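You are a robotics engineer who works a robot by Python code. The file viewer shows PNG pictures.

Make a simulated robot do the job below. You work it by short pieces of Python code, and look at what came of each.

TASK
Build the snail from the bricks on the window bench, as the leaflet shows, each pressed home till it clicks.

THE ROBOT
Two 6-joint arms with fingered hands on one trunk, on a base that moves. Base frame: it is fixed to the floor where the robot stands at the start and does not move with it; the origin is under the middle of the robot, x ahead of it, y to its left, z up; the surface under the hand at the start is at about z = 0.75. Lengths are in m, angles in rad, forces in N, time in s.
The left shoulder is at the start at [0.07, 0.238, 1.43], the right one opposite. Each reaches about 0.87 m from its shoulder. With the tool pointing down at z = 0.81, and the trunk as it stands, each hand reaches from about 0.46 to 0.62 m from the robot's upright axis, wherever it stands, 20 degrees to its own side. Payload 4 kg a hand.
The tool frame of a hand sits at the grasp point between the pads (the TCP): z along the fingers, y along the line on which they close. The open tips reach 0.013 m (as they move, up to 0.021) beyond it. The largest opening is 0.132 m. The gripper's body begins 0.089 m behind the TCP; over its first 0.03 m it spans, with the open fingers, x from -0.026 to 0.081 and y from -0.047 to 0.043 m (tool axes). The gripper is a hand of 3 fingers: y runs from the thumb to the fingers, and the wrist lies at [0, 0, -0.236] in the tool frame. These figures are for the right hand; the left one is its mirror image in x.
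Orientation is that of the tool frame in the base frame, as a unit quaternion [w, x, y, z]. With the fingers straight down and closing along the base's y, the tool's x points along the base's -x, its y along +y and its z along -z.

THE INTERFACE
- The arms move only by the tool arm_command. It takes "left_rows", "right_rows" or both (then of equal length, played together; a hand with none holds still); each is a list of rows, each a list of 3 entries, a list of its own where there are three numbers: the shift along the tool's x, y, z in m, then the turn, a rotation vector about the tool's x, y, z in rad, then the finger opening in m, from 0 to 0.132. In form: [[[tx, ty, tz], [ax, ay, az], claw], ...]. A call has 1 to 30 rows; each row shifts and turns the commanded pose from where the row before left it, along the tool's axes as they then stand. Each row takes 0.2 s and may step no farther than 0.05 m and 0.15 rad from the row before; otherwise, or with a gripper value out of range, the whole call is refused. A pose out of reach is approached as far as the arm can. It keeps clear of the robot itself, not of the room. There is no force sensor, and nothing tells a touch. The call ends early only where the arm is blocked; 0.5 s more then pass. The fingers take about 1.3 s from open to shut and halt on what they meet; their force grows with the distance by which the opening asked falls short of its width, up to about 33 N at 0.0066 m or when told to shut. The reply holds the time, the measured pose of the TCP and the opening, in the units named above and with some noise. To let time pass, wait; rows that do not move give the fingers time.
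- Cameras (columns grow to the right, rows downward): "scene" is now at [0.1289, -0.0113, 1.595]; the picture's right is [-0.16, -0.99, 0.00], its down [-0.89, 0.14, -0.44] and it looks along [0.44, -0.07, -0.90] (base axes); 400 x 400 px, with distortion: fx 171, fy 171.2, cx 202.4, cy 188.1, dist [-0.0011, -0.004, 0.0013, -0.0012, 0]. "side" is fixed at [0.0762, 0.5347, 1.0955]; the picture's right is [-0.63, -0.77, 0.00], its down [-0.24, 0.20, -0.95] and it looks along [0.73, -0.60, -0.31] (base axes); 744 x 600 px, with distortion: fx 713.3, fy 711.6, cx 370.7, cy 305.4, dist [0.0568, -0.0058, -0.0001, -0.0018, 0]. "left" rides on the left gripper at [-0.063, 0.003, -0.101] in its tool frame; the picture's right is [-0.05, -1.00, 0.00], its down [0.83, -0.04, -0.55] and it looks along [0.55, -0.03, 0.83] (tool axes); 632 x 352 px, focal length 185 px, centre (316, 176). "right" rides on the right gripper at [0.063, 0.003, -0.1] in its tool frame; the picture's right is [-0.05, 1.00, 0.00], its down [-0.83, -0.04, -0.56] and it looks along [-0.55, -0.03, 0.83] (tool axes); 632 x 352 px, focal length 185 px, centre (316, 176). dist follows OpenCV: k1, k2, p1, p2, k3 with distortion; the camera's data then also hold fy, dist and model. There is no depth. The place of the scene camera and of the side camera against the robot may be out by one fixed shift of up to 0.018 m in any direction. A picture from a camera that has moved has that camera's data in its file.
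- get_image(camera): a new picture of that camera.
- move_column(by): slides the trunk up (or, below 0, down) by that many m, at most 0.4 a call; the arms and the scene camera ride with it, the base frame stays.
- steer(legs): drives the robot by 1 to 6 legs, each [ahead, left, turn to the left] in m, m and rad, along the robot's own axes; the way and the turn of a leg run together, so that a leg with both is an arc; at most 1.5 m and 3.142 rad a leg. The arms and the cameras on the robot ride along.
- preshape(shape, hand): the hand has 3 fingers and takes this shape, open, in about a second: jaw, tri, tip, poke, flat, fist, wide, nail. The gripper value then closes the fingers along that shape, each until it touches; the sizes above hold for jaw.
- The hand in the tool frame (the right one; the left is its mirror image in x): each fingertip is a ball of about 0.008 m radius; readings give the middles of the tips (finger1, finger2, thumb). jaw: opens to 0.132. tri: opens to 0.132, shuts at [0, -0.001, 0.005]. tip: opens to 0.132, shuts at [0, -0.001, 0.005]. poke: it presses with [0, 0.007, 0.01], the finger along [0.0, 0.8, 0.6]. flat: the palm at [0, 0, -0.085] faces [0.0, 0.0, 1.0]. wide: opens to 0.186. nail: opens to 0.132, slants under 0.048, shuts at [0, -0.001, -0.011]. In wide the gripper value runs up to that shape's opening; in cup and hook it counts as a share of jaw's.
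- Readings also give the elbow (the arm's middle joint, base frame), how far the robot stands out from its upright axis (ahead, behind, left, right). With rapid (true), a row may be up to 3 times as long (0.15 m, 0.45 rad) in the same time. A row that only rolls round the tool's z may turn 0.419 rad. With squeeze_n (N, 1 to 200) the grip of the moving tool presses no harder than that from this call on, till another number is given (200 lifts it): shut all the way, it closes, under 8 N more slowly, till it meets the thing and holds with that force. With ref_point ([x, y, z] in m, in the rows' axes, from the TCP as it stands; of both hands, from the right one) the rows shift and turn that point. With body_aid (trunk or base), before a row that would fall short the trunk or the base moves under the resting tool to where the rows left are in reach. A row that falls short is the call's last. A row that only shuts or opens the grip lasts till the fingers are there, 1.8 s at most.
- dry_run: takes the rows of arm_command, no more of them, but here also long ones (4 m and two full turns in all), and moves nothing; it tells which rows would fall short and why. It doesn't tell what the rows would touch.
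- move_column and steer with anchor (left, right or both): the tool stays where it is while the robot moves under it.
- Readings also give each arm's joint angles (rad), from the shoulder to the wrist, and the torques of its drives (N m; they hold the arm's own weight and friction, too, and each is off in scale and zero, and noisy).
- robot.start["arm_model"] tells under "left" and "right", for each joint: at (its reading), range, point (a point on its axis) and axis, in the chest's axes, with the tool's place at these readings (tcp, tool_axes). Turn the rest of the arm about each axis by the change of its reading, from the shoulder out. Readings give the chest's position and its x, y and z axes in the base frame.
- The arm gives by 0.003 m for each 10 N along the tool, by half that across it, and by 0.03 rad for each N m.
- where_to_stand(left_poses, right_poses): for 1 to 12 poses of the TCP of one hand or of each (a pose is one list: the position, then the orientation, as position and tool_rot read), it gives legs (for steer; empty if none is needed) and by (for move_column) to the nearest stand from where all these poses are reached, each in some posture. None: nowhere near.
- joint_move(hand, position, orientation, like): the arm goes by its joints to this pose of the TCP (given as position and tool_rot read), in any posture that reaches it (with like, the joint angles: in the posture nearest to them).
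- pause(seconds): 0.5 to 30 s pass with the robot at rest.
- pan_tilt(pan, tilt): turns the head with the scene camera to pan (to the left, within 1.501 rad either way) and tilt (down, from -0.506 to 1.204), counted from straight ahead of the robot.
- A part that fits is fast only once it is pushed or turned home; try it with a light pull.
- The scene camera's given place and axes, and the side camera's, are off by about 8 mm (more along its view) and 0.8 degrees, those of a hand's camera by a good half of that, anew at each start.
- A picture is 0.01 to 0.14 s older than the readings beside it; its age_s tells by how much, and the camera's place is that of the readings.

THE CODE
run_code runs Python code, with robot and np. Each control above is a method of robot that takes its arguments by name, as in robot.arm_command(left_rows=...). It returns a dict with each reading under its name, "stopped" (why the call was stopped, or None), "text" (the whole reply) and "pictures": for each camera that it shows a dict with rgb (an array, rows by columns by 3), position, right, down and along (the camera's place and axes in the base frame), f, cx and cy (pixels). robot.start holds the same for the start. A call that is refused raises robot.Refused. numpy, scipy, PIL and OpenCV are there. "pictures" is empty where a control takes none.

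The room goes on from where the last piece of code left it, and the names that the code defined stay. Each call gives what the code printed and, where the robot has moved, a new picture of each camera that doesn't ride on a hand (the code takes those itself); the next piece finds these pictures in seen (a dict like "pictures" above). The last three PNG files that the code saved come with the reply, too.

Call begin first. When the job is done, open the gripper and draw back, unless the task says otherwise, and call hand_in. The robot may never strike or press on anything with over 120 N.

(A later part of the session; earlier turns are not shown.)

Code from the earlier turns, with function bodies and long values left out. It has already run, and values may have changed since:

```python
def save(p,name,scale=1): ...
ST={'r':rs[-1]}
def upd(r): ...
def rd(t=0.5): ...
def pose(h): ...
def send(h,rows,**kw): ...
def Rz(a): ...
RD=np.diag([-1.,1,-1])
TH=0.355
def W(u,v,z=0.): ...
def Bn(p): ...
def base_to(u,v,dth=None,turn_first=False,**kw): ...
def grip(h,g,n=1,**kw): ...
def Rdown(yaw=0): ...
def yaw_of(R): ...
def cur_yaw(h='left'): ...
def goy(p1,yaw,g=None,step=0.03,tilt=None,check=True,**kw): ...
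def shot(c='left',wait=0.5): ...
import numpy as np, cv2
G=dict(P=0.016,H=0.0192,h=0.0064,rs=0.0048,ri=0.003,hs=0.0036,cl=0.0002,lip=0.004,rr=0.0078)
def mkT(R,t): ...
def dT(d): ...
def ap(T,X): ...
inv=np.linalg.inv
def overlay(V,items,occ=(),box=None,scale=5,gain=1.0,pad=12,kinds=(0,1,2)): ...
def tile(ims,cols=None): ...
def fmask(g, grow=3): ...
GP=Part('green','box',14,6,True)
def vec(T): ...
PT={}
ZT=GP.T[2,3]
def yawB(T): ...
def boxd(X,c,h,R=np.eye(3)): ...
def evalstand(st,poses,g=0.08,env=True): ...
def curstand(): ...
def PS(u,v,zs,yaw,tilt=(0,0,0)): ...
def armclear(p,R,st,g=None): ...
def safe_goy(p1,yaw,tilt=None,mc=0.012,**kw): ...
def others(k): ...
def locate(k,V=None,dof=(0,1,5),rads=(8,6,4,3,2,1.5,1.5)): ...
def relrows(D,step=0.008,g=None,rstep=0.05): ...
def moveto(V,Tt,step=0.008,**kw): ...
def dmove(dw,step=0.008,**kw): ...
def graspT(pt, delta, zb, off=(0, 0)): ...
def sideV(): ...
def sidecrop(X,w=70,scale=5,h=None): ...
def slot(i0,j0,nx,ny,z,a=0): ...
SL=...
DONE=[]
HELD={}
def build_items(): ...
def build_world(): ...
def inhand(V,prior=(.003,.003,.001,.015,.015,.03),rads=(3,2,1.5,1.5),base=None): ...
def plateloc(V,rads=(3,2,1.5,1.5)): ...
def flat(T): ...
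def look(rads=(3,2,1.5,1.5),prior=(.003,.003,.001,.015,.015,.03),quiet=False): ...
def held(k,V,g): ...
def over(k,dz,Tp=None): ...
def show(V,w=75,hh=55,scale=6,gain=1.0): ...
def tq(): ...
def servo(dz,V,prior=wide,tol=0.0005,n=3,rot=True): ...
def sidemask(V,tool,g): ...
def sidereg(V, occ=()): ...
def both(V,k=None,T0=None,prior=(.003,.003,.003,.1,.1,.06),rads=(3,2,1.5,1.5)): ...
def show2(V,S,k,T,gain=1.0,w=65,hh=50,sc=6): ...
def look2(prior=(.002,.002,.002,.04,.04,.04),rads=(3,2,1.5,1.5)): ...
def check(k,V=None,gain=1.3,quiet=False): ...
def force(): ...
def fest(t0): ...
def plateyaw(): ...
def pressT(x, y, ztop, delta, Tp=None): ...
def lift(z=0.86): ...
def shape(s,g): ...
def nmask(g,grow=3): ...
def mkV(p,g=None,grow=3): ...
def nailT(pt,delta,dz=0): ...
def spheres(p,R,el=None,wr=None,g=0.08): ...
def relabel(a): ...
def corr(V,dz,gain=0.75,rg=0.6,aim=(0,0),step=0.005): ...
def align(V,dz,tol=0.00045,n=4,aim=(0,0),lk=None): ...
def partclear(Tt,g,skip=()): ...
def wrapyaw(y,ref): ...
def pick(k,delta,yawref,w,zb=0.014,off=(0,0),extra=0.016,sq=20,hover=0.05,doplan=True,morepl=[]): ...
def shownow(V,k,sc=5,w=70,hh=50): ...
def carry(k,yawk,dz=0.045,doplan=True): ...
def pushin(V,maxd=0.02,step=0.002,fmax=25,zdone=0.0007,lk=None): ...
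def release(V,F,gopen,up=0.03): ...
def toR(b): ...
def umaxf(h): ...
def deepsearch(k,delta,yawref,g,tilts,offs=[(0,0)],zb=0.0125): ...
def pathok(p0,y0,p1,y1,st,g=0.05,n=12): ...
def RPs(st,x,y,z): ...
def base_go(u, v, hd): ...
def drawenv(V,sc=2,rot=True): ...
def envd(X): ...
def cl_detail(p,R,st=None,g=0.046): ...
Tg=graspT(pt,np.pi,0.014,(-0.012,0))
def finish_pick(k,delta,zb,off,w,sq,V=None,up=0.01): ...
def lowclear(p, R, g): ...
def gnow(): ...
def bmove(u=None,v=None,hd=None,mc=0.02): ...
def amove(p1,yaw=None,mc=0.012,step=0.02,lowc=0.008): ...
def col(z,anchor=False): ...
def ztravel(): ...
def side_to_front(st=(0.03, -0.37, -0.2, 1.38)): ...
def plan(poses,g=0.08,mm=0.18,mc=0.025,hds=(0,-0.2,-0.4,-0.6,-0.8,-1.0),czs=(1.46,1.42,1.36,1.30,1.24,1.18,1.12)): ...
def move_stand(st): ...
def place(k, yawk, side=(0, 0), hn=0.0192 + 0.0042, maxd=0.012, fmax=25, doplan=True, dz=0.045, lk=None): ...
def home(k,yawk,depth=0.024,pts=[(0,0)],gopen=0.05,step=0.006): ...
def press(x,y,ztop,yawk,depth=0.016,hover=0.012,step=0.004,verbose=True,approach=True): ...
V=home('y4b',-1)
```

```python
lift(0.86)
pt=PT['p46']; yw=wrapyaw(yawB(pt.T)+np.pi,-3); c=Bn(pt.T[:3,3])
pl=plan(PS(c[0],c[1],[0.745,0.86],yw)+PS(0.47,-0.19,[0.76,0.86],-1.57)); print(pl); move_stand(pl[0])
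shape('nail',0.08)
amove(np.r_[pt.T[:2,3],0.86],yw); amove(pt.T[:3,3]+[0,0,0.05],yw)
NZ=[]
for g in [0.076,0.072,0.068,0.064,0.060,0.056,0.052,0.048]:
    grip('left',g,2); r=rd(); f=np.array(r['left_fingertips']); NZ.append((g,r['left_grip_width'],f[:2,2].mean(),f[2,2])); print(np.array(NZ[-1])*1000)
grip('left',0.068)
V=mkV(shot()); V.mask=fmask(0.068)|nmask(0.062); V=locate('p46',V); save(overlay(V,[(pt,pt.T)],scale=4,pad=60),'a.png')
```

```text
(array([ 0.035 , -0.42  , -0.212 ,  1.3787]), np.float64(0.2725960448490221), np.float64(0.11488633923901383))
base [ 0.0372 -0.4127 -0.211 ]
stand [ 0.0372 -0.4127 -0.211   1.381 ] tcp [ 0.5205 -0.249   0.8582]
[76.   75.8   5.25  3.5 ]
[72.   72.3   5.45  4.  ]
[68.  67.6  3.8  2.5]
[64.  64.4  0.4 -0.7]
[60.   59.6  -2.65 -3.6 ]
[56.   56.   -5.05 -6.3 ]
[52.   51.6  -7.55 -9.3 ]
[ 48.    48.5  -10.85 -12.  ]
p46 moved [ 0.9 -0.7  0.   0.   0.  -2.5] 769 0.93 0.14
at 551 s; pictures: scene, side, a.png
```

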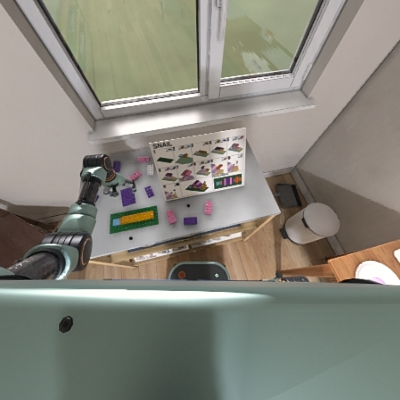

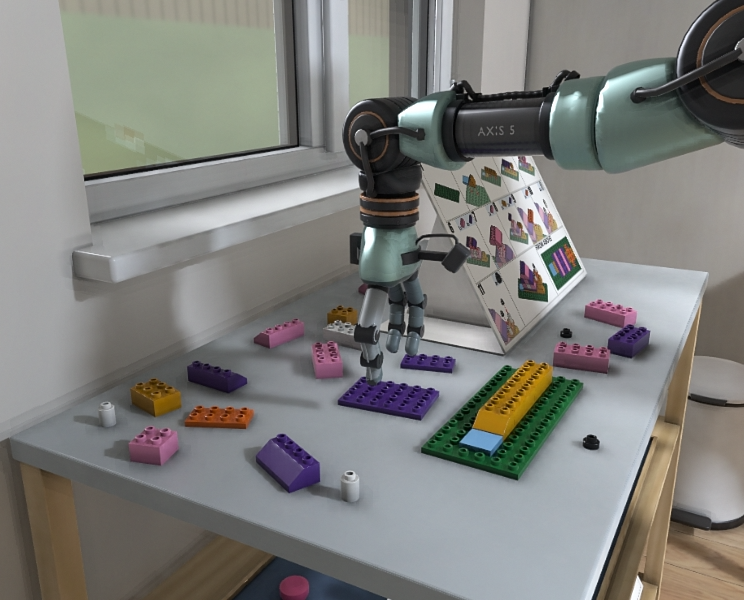

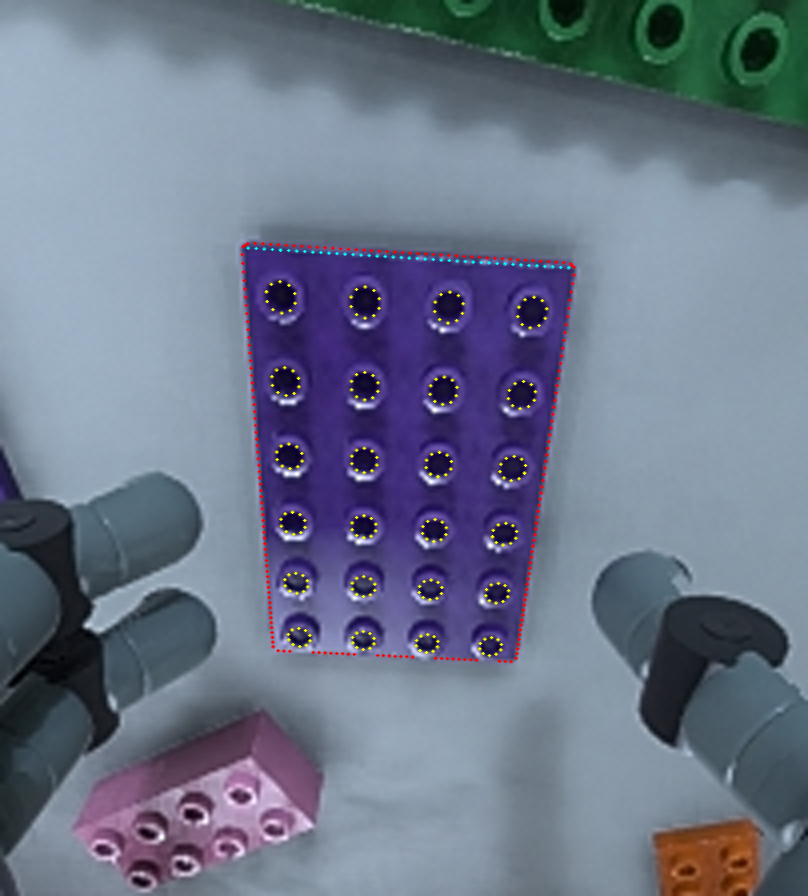

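```python
_mk2=mkV
def mkV(p,g=None,grow=3):
    V=_mk2(p,g,grow); w=p['r']['left_grip_width'] if g is None else g
    if p['r']['left_shape']=='nail' and 0.048<w<0.07: V.mask=fmask(w,grow)|nmask(w-0.003,grow)
    return V
def gT(dz): return pt.T@mkT(Rz(np.pi)@RD,[0,0,dz])
moveto(V,gT(0.025)); V=locate('p46',rads=(3,2,1.5,1.5))
moveto(V,gT(0.0155),step=0.004); V=locate('p46',rads=(3,2,1.5,1.5)); print(vec(inv(V.tool)@gT(0.0155))*1000)
def touchdown(maxd=0.008,fth=1.6,step=0.0012):
    t0=np.mean([force()[0]]+[(rd(),force()[0])[1] for i in range(2)],0); d=0
    while d<maxd:
        dmove([0,0,-step]); d+=step; rd(); F=fest(t0); print('   touch',round(d*1000,1),round((pose('left')[0][2]-ZT)*1000,1),round(F,1))
        if F>fth: break
    return t0
t0=touchdown()
r=send('left',[[[0,0,0.0033],[0,0,0],0.064],[[0,0,0],[0,0,0],0.064]],squeeze_n=8); rd(); print(r['left_grip_width'],fest(t0))
r=send('left',[[[0,0,0.0028],[0,0,0],0.060],[[0,0,0],[0,0,0],0.060]]); rd(); print(r['left_grip_width'],fest(t0),r['left_fingertips'])
V=locate('p46',rads=(3,2,1.5,1.5))
save(shownow(V,'p46',w=85,hh=70),'a.png')
```

```text
p46 moved [-1.  -0.2  0.   0.   0.   1.1] 765 0.91 0.18
p46 moved [ 0.   0.2  0.   0.   0.  -1.1] 764 0.91 0.18
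[ 0.014   0.1728 -0.0311 -0.3363  4.1225 -5.1174]
   touch 1.2 15.0 0.5
   touch 2.4 13.9 -0.1
   touch 3.6 11.9 0.5
   touch 4.8 10.0 0.1
   touch 6.0 9.8 2.8
0.0662 6.622940084599254
0.0658 10.236946185896992 [[-0.0124, 0.039, 0.0005], [0.0125, 0.0392, 0.0007], [-0.0007, -0.0366, 0.0004]]
p46 moved [ 1.  -2.2  0.   0.   0.   1. ] 738 0.86 0.25
at 563 s; pictures: scene, side, a.png
```

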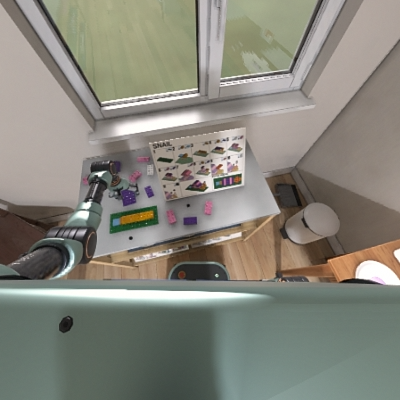

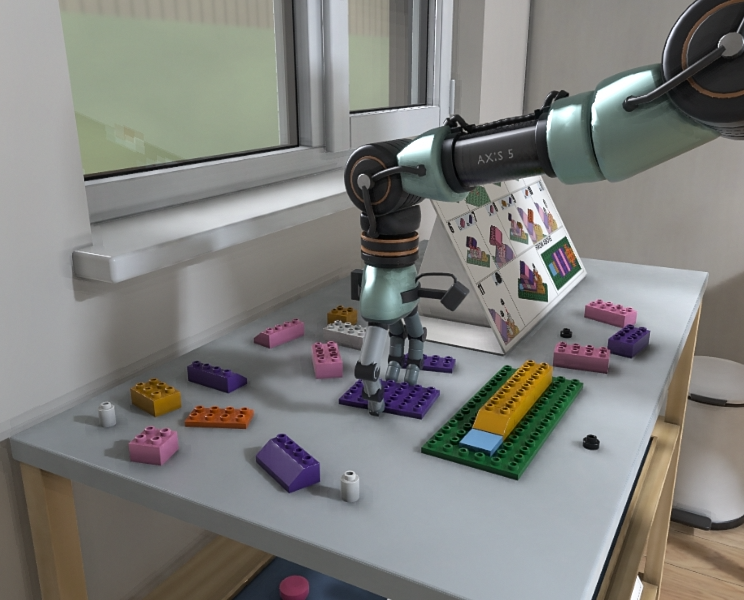

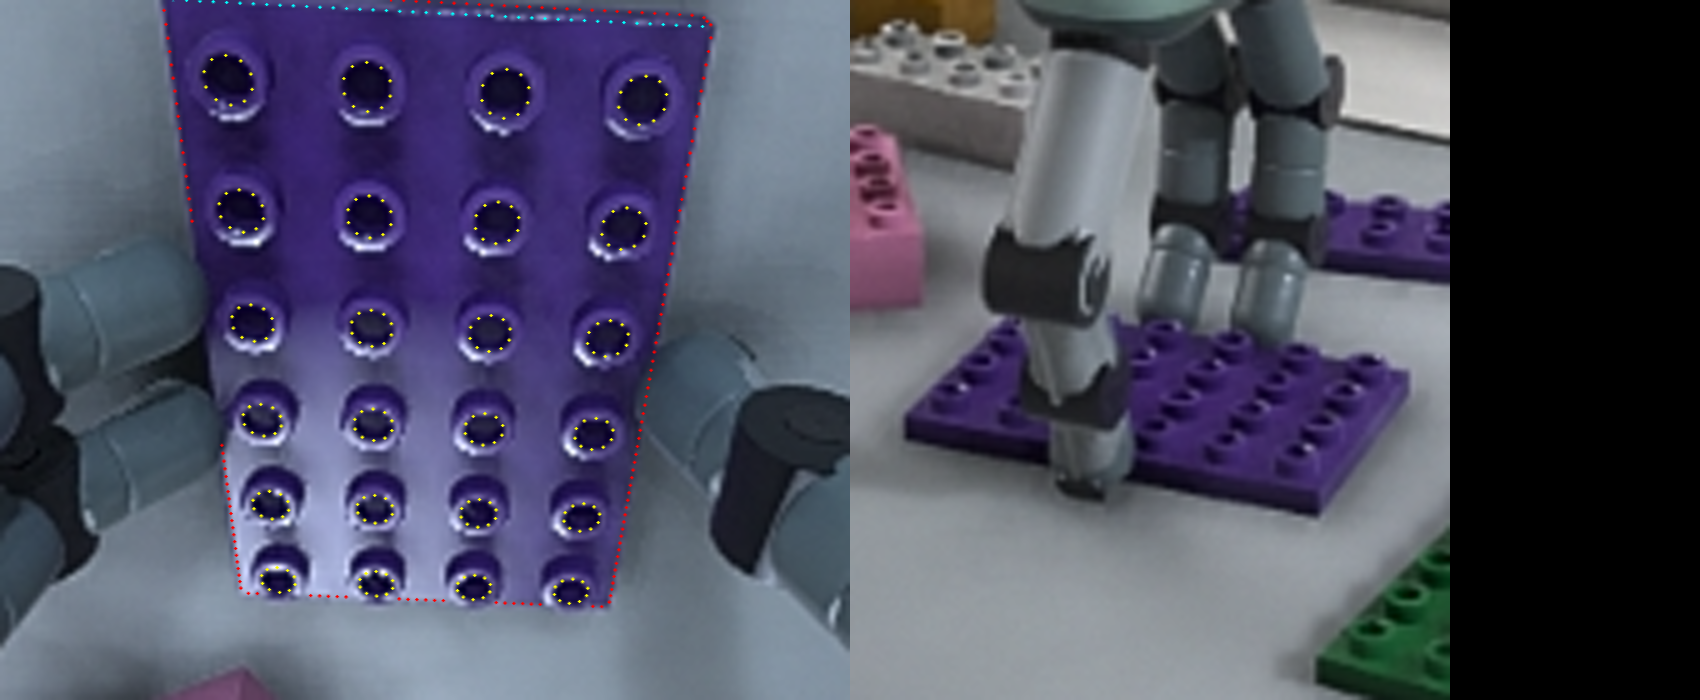

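```python
def st_(): r=rd(); print('  w',r['left_grip_width'],'F',round(fest(t0),1),'z',round((pose('left')[0][2]-ZT)*1000,1),(np.array(r['left_fingertips'])[:,1:]*1000).round(1).tolist())
send('left',[[[0,0,-0.002],[0,0,0],0.060],[[0,0,-0.001],[0,0,0],0.060]]); st_()
grip('left',0.05,3,squeeze_n=8); st_()
V=locate('p46',rads=(3,2,1.5,1.5)); held('p46',V,0.06)
dmove([0,0,0.004],0.002); st_()
dmove([0,0,0.006],0.003); st_()
V=mkV(shot(),0.058); print(inhand(V,(.003,.003,.004,.05,.05,.03),rads=(5,3,2,1.5,1.5)))
save(shownow(V,'p46',w=85,hh=70),'a.png')
```

```text
w 0.0658 F 6.5 z 9.5 [[39.0, 0.5], [39.2, 0.7], [-36.6, 0.4]]
  w 0.0658 F 7.0 z 9.5 [[39.0, 0.5], [39.2, 0.7], [-36.6, 0.4]]
p46 moved [-0.   0.   0.   0.   0.  -0.1] 738 0.86 0.25
  w 0.0659 F -0.1 z 11.7 [[38.6, 1.2], [38.1, 1.3], [-35.8, -0.5]]
  w 0.051 F 0.5 z 16.3 [[31.9, -10.4], [31.9, -8.8], [-34.9, -6.6]]
(array([-0.2194,  0.3501, -6.2248, -4.5022, -4.5613,  2.8942]), 0.9, 0.18)
at 569 s; pictures: scene, side, a.png
```

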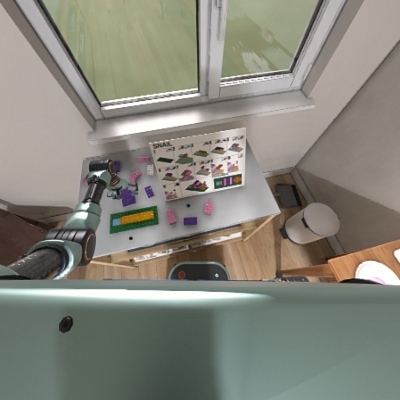

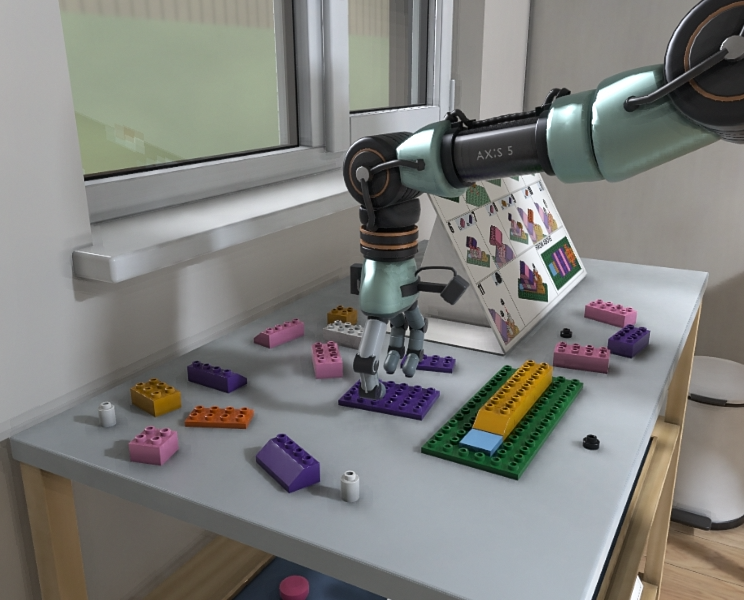

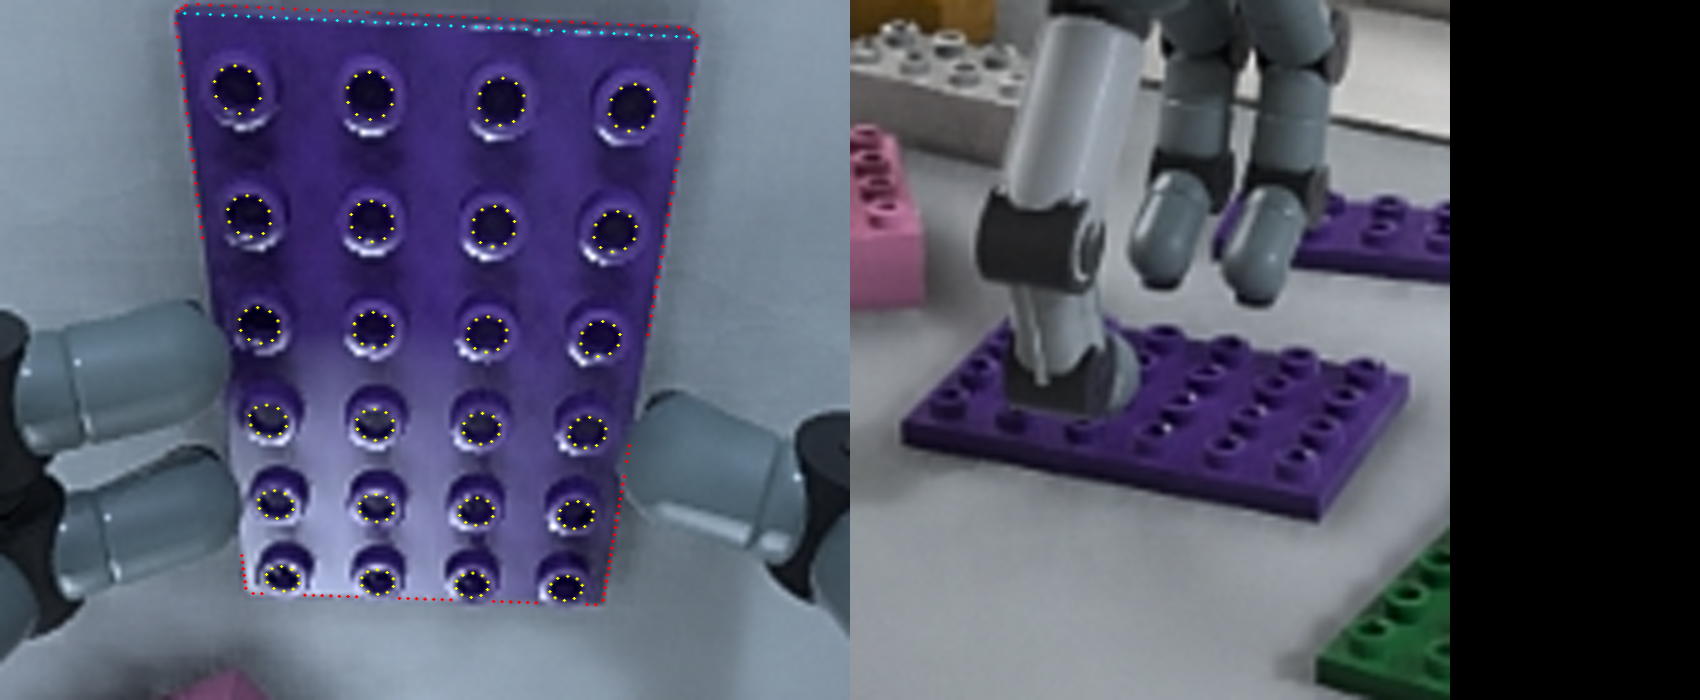

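```python
HELD.clear(); dmove([0,0,0.025]); shape('jaw',0.072)
V=locate('p46',rads=(4,3,2,1.5,1.5)); moveto(V,gT(0.022)); V=locate('p46',rads=(3,2,1.5,1.5)); moveto(V,gT(0.0155),step=0.004)
t0=touchdown(fth=1.5)
V=locate('p46',rads=(3,2,1.5,1.5)); print(vec(inv(V.tool)@gT(0.0125))*1000); st_()
grip('left',0.0,3,squeeze_n=12); st_()
V=locate('p46',rads=(3,2,1.5,1.5)); held('p46',V,0.06)
dmove([0,0,0.004],0.002); st_()
dmove([0,0,0.006],0.003); st_()
V=mkV(shot(),0.058); print(inhand(V,(.003,.003,.004,.05,.05,.03),rads=(5,3,2,1.5,1.5)))
save(shownow(V,'p46',w=85,hh=70),'a.png')
```

```text
p46 moved [-1.3  0.1  0.  -0.   0.  -0.9] 767 0.92 0.15
p46 moved [ 0.6  0.4 -0.  -0.  -0.   1.7] 765 0.91 0.21
   touch 1.2 15.7 -0.5
   touch 2.4 13.5 -0.1
   touch 3.6 13.2 1.5
   touch 4.8 13.0 4.7
p46 moved [ 0.6  0.2  0.   0.   0.  -0.3] 762 0.91 0.21
[-0.4619  0.6433 -0.0647 10.0925 -0.2374 -0.6887]
  w 0.0714 F 4.8 z 13.1 [[44.5, 5.2], [44.0, 5.3], [-45.0, 3.4]]
  w 0.0595 F 5.7 z 13.3 [[38.5, 5.8], [38.3, 4.9], [-39.0, 4.0]]
p46 moved [-0.9  0.5  0.  -0.  -0.   0.7] 714 0.91 0.2
  w 0.0489 F 2.4 z 17.7 [[33.0, 4.6], [31.2, 5.5], [-33.0, 4.6]]
  w 0.0386 F 1.0 z 22.1 [[26.4, 4.9], [26.9, 4.8], [-28.2, 4.3]]
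(array([ -0.0784,   1.3332,  -2.6626, -60.7913, -24.097 ,  -5.3579]), 0.4, 0.55)
at 587 s; pictures: scene, side, a.png
```

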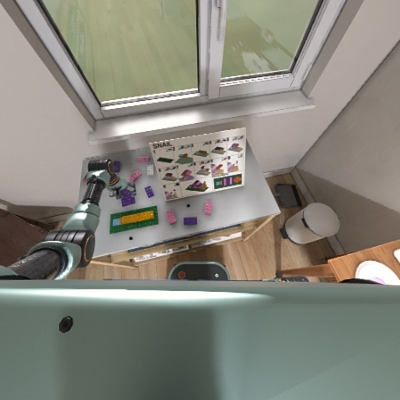

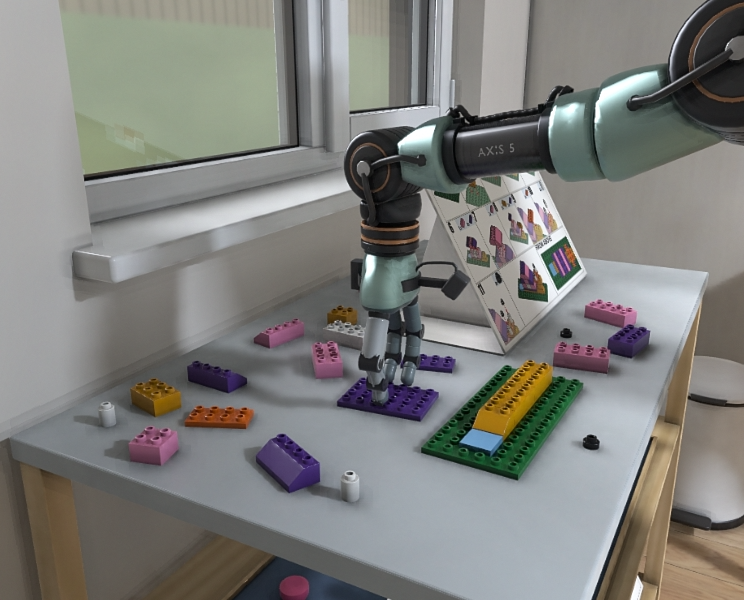

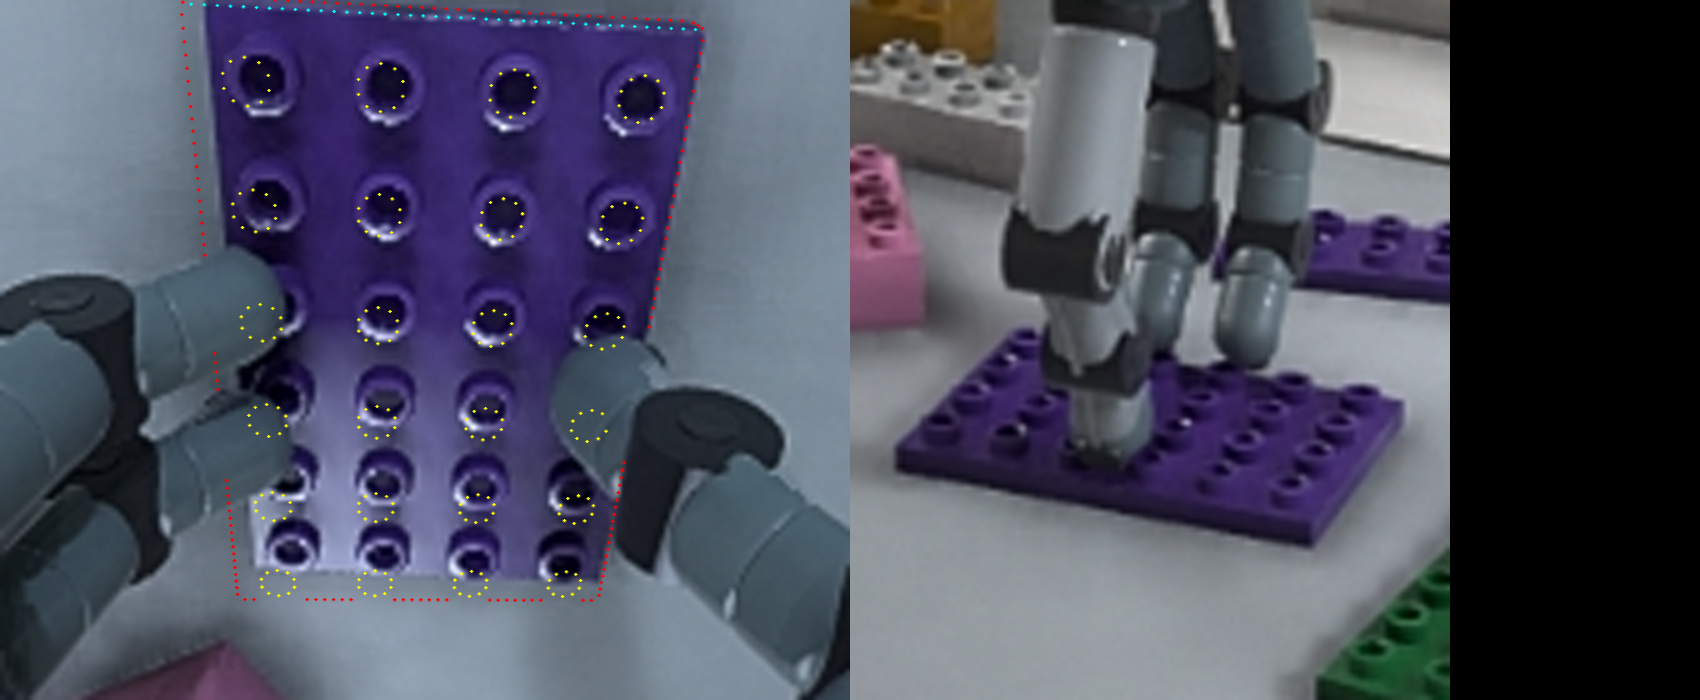

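```python
HELD.clear(); dmove([0,0,0.022]); shape('nail',0.0525); pt.T=flat(pt.T)
V=locate('p46',rads=(6,4,3,2,1.5,1.5))
zc=0.0064+0.0086-0.0082
moveto(V,gT(zc+0.009)); V=locate('p46',rads=(3,2,1.5,1.5)); moveto(V,gT(zc+0.005),step=0.004)
for i in range(3):
    V=locate('p46',rads=(3,2,1.5,1.5)); e=vec(inv(V.tool)@gT(zc+0.005)); print(e*1000)
    if np.abs(e[:2]).max()<0.0006: break
    moveto(V,V.tool@dT(e*0.7))
t0=touchdown(fth=1.8,maxd=0.0085)
V=locate('p46',rads=(3,2,1.5,1.5)); print(vec(inv(V.tool)@gT(zc))*1000); st_()
save(shownow(V,'p46',w=85,hh=70),'a.png')
```

```text
p46 moved [  0.7   0.2   0.    0.    0.  -11. ] 749 0.92 0.15
p46 moved [ 0.7 -0.3  0.   0.   0.  -0.4] 661 0.85 0.29
p46 moved [ 0.9 -1.2  0.   0.   0.   1.1] 647 0.76 0.44
[ 1.0515  0.0283  0.5923  2.0382  3.0686 -2.7298]
p46 moved [-0.8  0.7  0.   0.   0.   0.1] 642 0.83 0.32
[-0.2162 -0.0667 -0.5372 -1.1708 -0.1898 -1.85  ]
   touch 1.2 9.4 0.2
   touch 2.4 8.6 0.8
   touch 3.6 6.7 0.5
   touch 4.8 6.4 2.3
p46 moved [-0.3  0.8  0.   0.   0.   0.5] 629 0.88 0.18
[-0.9367  0.0082 -0.5105  2.5347 -1.1972 -2.2174]
  w 0.0523 F 3.6 z 6.8 [[33.9, -7.7], [33.3, -8.2], [-35.6, -9.1]]
at 602 s; pictures: scene, side, a.png
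```

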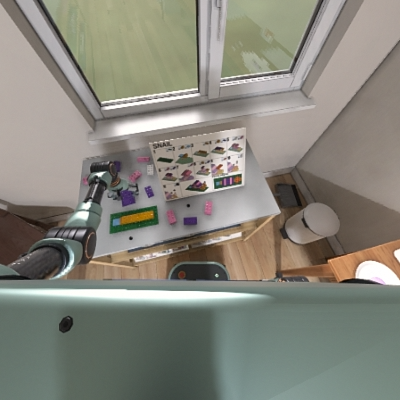

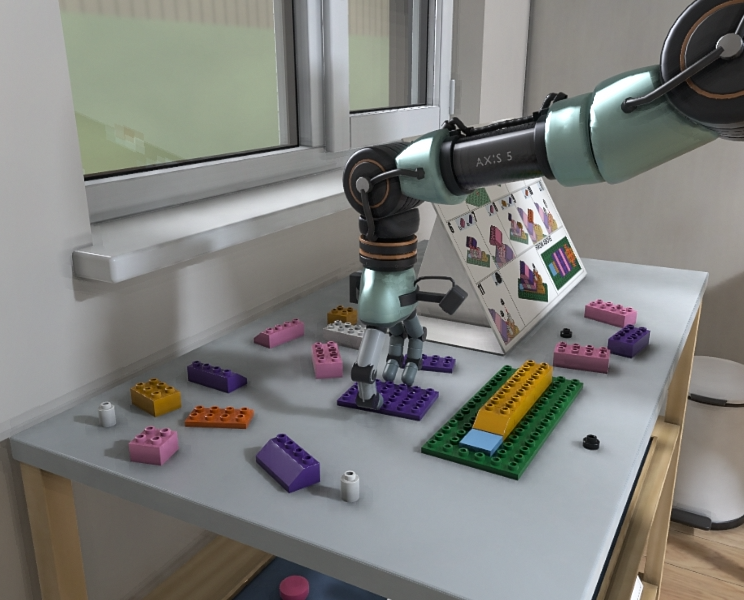

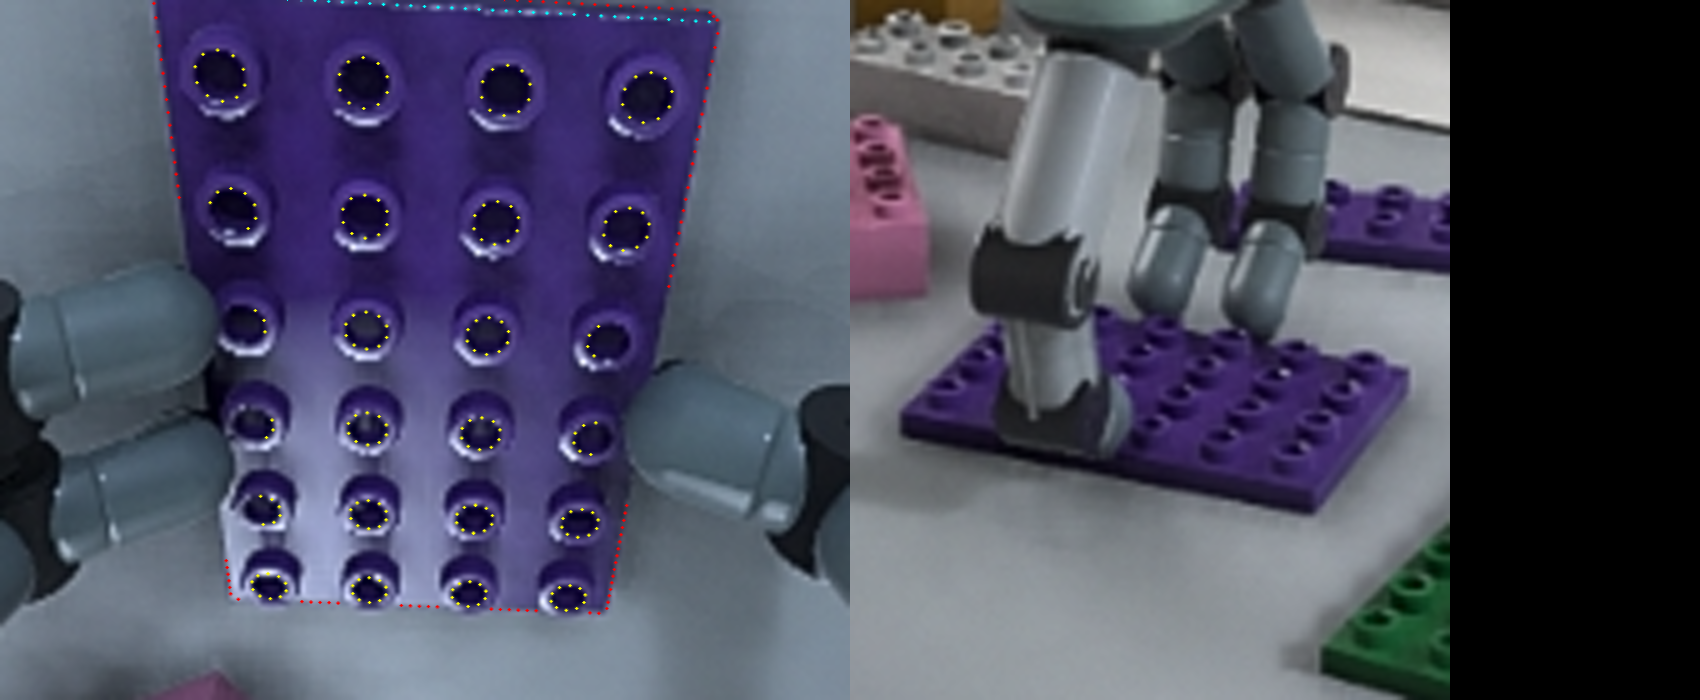

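```python
send('left',[[[0,0,0.0012],[0,0,0],0.049],[[0,0,0.0008],[0,0,0],0.044],[[0,0,0],[0,0,0],0.044],[[0,0,0],[0,0,0],0.044]],squeeze_n=15); st_()
grip('left',0.0,2,squeeze_n=12); st_()
V=locate('p46',rads=(3,2,1.5,1.5)); held('p46',V,0.049)
dmove([0,0,0.004],0.002); st_()
dmove([0,0,0.006],0.003); st_()
V=mkV(shot(),0.049); print(inhand(V,(.003,.003,.004,.05,.05,.03),rads=(5,3,2,1.5,1.5)))
save(shownow(V,'p46',w=85,hh=70),'a.png')
```

```text
w 0.0504 F 2.5 z 4.0 [[32.5, -8.5], [32.7, -9.3], [-34.9, -9.8]]
  w 0.0503 F 2.3 z 4.0 [[31.9, -9.7], [32.7, -9.3], [-32.1, -9.9]]
p46 moved [  1.4  -0.3   0.    0.    0.  -27.3] 607 0.87 0.19
  w 0.0503 F 1.1 z 7.0 [[32.1, -9.0], [33.3, -8.4], [-31.7, -11.2]]
  w 0.0503 F -0.3 z 13.5 [[32.1, -9.0], [33.3, -8.4], [-31.7, -11.2]]
(array([ 0.224 , -0.4716, -0.9317, 34.5756, -5.5583,  3.2033]), 0.9, 0.17)
at 608 s; pictures: scene, side, a.png
```

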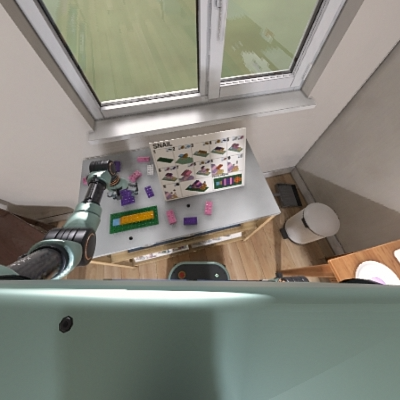

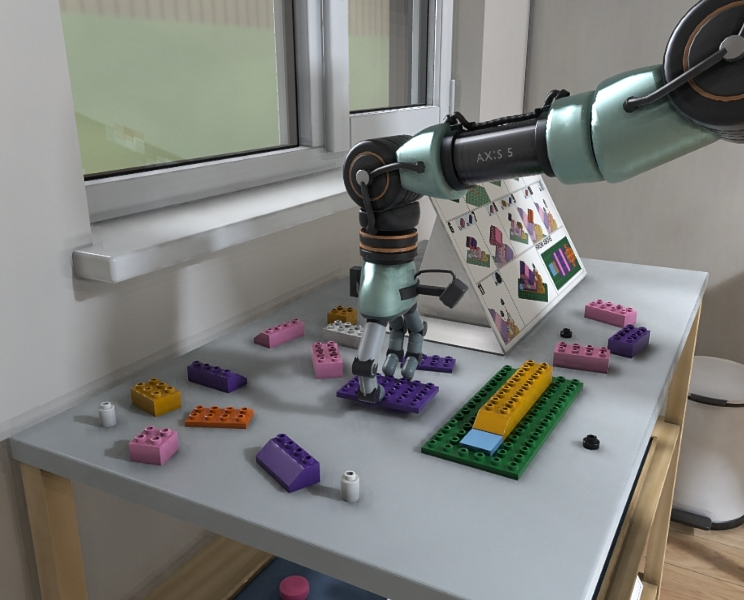

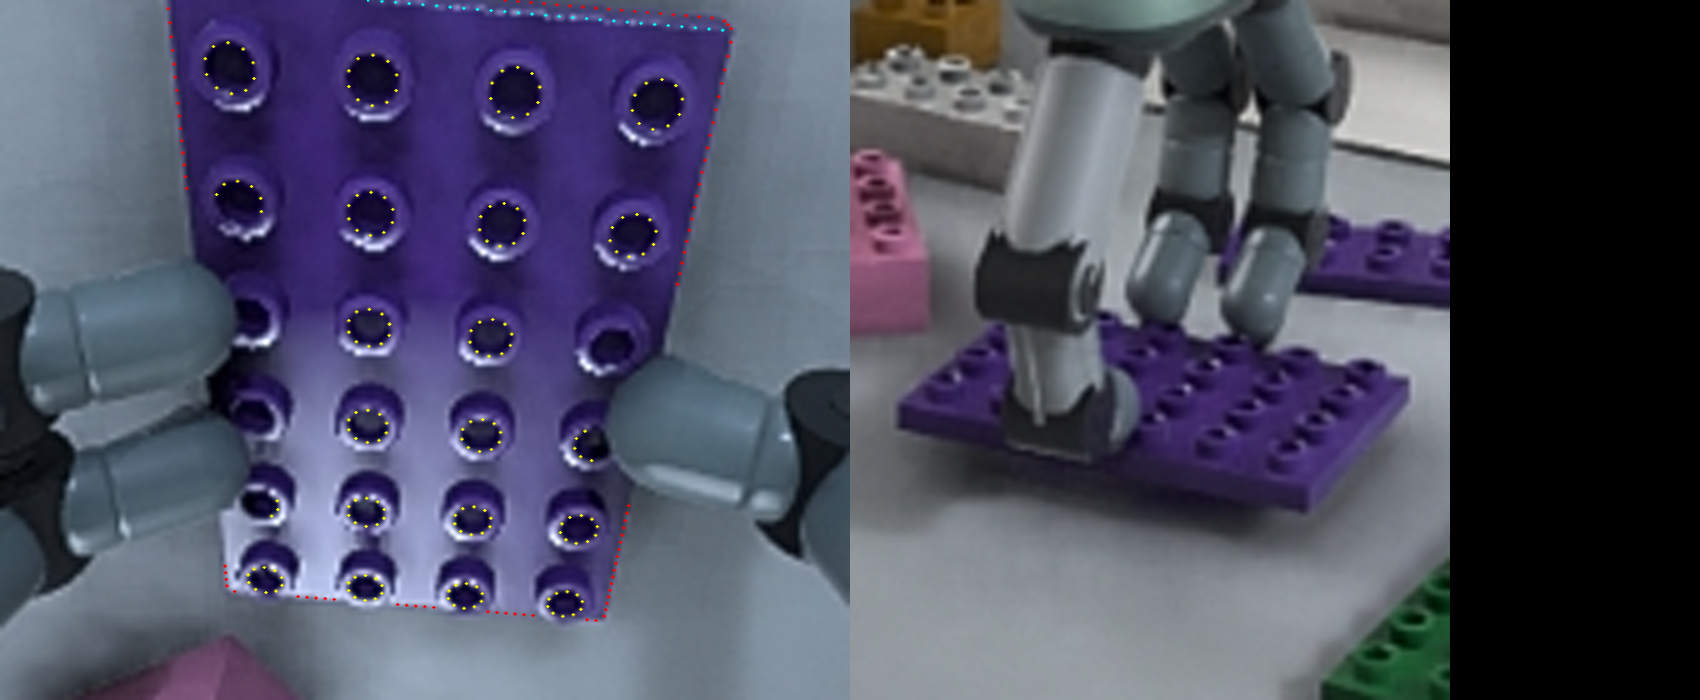

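```python
HELD['T0']=HELD['T'].copy()
send('left',[[[0,0,0],[0,0,0],0.0]]*15); V=mkV(shot(),0.049); ih=inhand(V,(.003,.003,.004,.05,.05,.03)); print(ih); st_()
if np.abs(ih[0][:3]).max()<0.6 and np.abs(ih[0][3:]).max()<15:
    dmove([0,0,0.04],0.006); relabel(np.pi)
    Tt=over('p46',0.022); yw=wrapyaw(yaw_of(Tt[:3,:3]),-1.57); print(yw,Bn(Tt[:3,3]),Bn(pose('left')[0]))
    assert abs(yw+1.57)<0.3
    amove(Tt[:3,3],yw,step=0.012,lowc=0.004)
    V=look2(rads=(5,3,2,1.5)); save(show2(V,V.S,'p46',pt.T,1.3,w=85,hh=70,sc=5),'a.png')
```

```text
(array([ 0.1018,  0.0354,  0.0236, -2.3721, -9.6201,  0.5019]), 0.89, 0.17)
  w 0.0503 F 0.4 z 13.5 [[32.1, -9.0], [33.3, -8.4], [-33.6, -11.4]]
-1.543043005565095 [ 0.4734 -0.1913  0.8034] [ 0.603  -0.1617  0.8042]
 both [  0.1  -0.1  21.9 -28.6  35.3  -1.5] 0.82 [0.1 0.1 0.1 3.6 2.2 1.7] 0.87
    plate [-0.2 -0.2 -0.  -2.8] 0.89 inhand [-0.1 -0.   0.1  6.4 28.7  1.4] tq [7.17 2.99 5.86] 0.0503
at 618 s; pictures: scene, side, a.png
```

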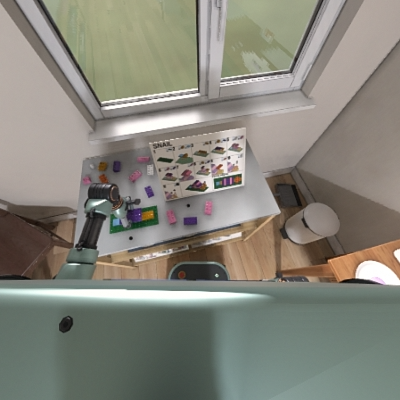

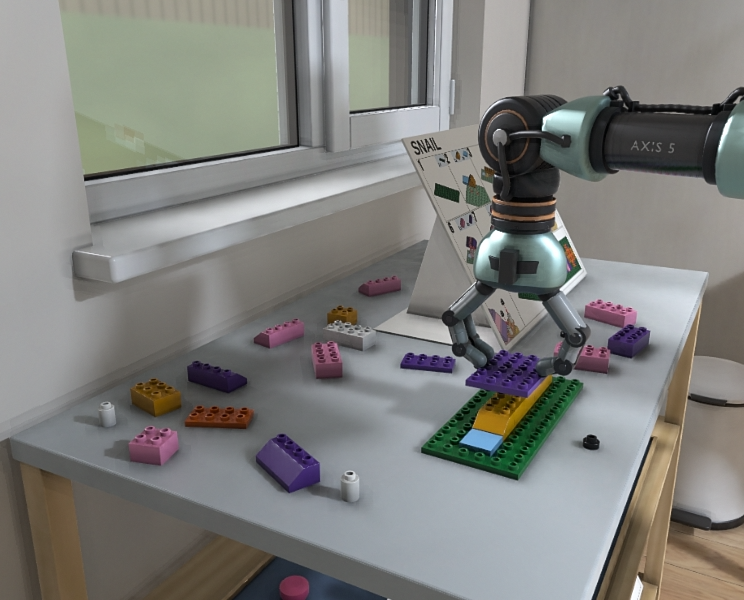

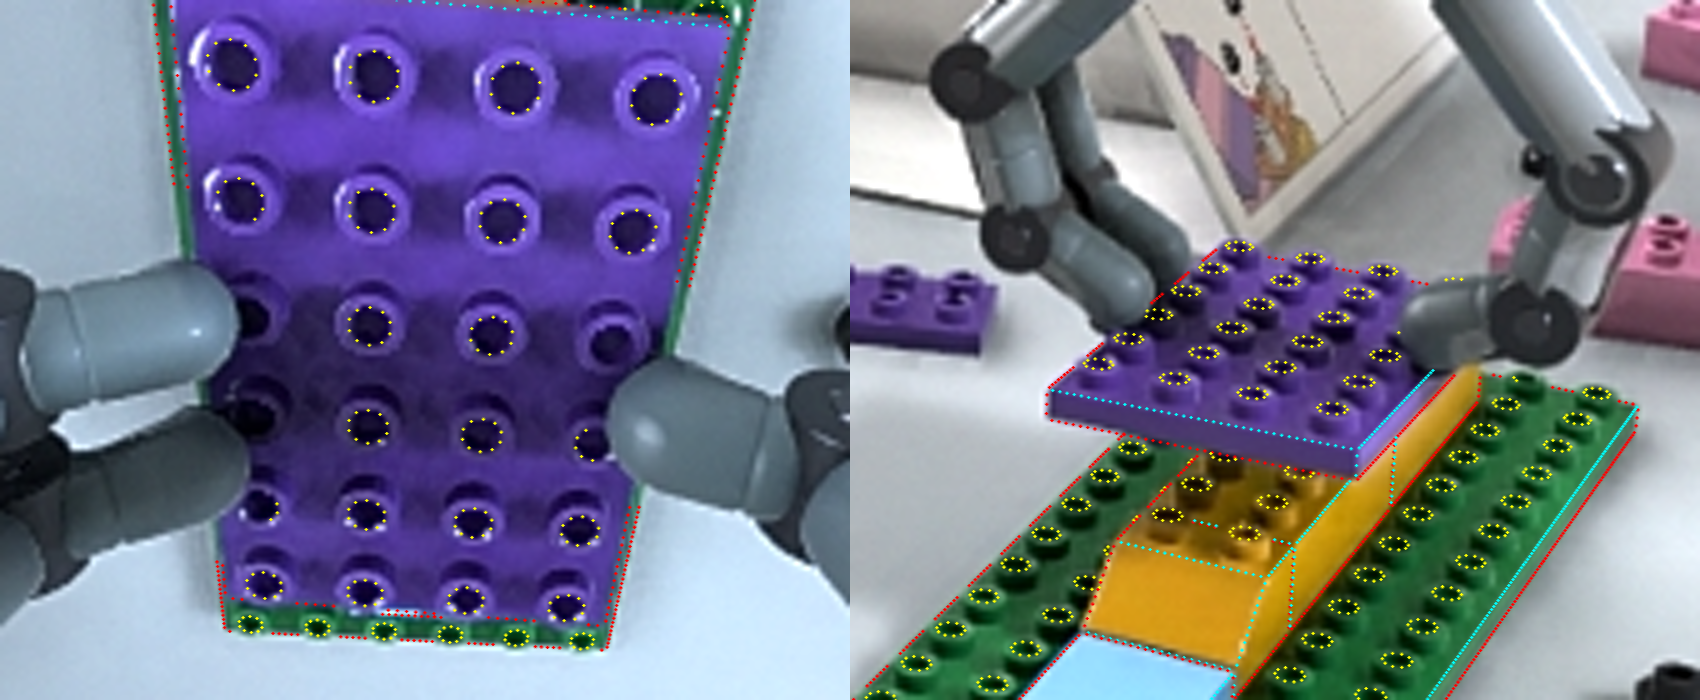

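```python
corr(V,0.011,rg=1.0); V=look2()
V=align(V,0.0064,tol=0.0005,n=4)
V=pushin(V,0.008,fmax=8)
save(show2(V,V.S,'p46',pt.T,1.3,w=85,hh=70,sc=5),'a.png')
```

```text
both [-0.4 -0.4 11.4 -1.1  1.4  5.7] 0.81 [0.1 0.1 0.1 3.7 2.2 1.6] 0.87
    plate [-0.6  0.4  0.4  0.8] 0.92 inhand [-0.2 -0.1  0.   5.2 30.   2.1] tq [6.48 3.16 5.99] 0.0503
 both [-0.4  0.3  6.3 -1.2  2.3  5.7] 0.84 [0.1 0.1 0.1 3.7 2.2 1.7] 0.89
    plate [ 1.  -0.7 -0.4 -0.7] 0.91 inhand [-0.2 -0.1 -0.   5.1 31.   2.1] tq [6.42 2.76 6.4 ] 0.0503
 both [-0.5 -0.1  4.5 -2.4  0.3  6. ] 0.84 [0.1 0.1 0.1 3.7 2.3 1.6] 0.9
    plate [-1.   0.9  0.3 -0.2] 0.9 inhand [-0.2 -0.1 -0.   4.4 29.6  2.4] tq [6.72 2.53 5.71] 0.0503
    d 2 F 0.7
 both [-0.1 -0.   3.7 -1.3 -0.9  1.3] 0.85 [0.1 0.1 0.1 3.7 2.3 1.6] 0.89
    plate [-0.2 -0.7 -0.5  6.2] 0.9 inhand [-0.2 -0.   0.1  2.9 28.5  2.2] tq [4.81 2.62 5.02] 0.0502
    d 4 F 4.7
 both [-0.  -0.   3.6 -2.2 -1.7  1.1] 0.86 [0.1 0.1 0.1 3.7 2.3 1.7] 0.89
    plate [-0.   0.1 -0.4  0. ] 0.9 inhand [-0.2  0.   0.3  1.1 27.3  2.1] tq [4.39 1.96 4.29] 0.0502
    d 6 F 6.8
 both [-0.  -0.   3.5 -3.9 -1.4  1.1] 0.84 [0.1 0.1 0.1 3.7 2.3 1.6] 0.89
    plate [ 0.  -0.1  0.1  0.4] 0.91 inhand [-0.2 -0.3  0.7 -1.2 27.   2.2] tq [4.27 1.42 3.25] 0.0499
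    d 9 F 8.8
at 625 s; pictures: scene, side, a.png
```

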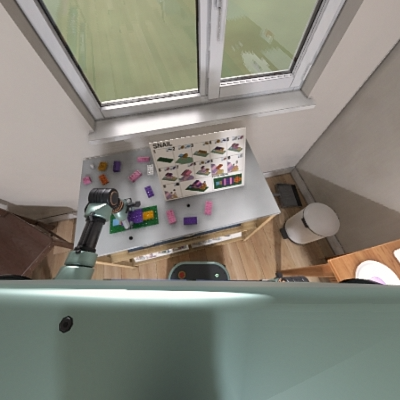

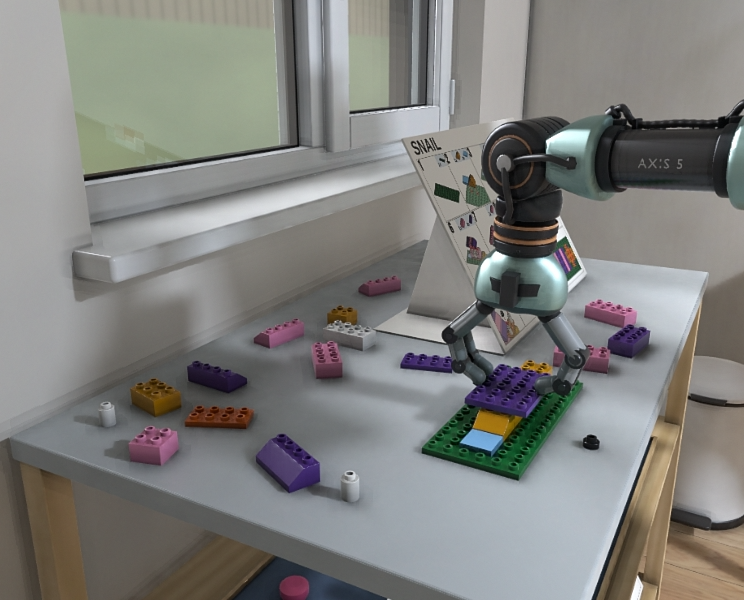

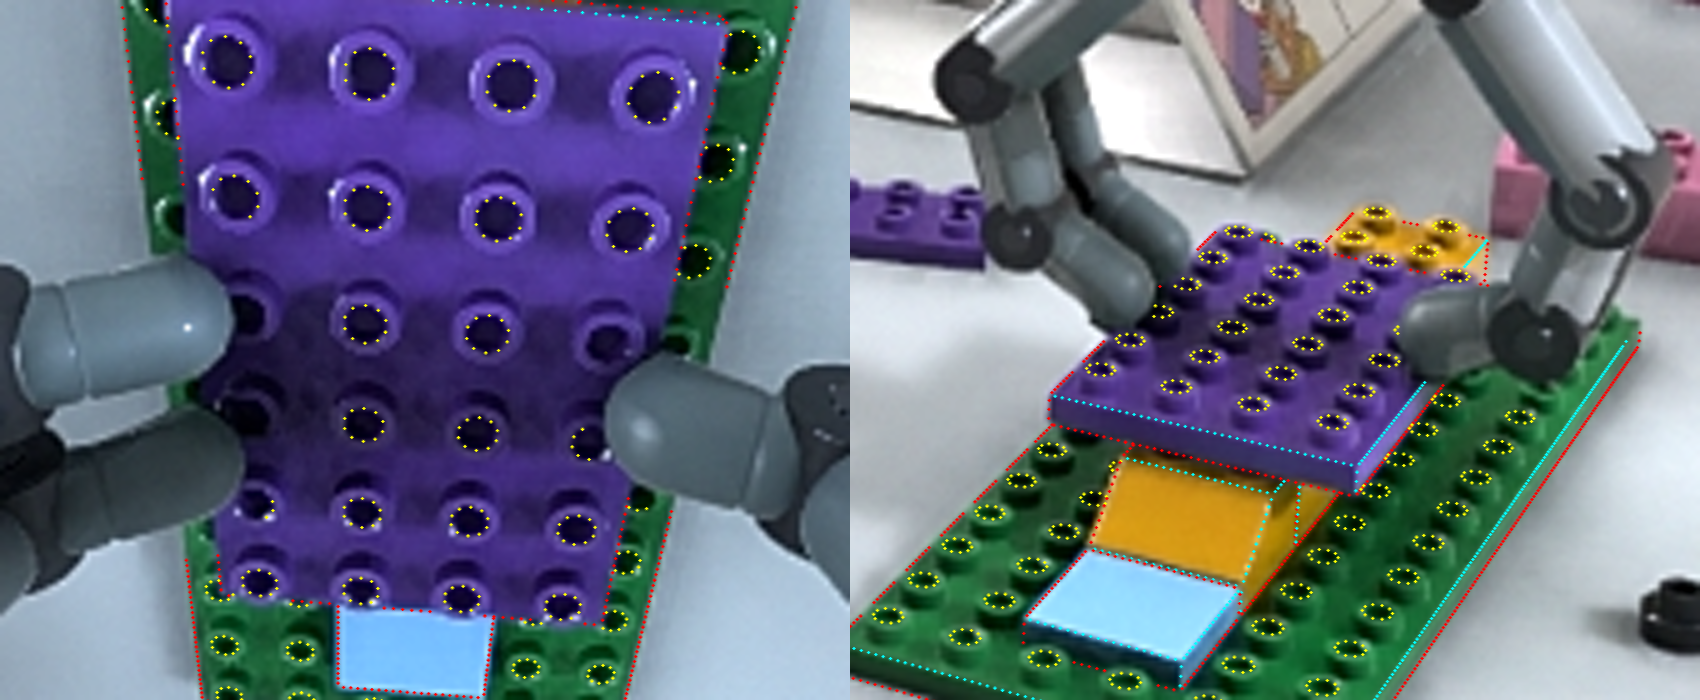

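```python
dmove([0,0,0.004],0.002)
send('left',[[[0,0,-0.001],[0,0,0],0.055],[[0,0,-0.002],[0,0,0],0.055],[[0,0,0],[0,0,0],0.055]]); dmove([0,0,0.028],0.005); HELD.clear()
V=check('p46')
if abs(V.err[2]-0.0034)<0.0008 and np.hypot(*V.err[:2])<0.0006:
    V=home('p46',-1,depth=0.028,pts=[(0,0)],step=0.007)
save(tile([V.side,V.img[:,780:]]),'a.png')
```

```text
p46 plate [ 0.5  0.2 -0.  -0. ] 0.91
 both [-0.1  0.   3.8 53.4 -0.7  0.5] 0.88 [0.1 0.1 0.1 3.6 2.5 1.7] 0.88
  press  | d7 [0.5 0.8 1.8] F17 | d14 [ 0.4  1.9 -0.2] F26 | d21 [ 0.4  2.4 -2.5] F35 | d28 [ 0.4  2.7 -2.8] F46
p46 plate [ 0.3  0.7  0.7 -0.6] 0.92
 both [-0.1 -0.   0.1 -2.2 -0.4  1. ] 0.87 [0.1 0.1 0.1 3.5 2.4 1.8] 0.89
at 653 s; pictures: scene, side, a.png
```

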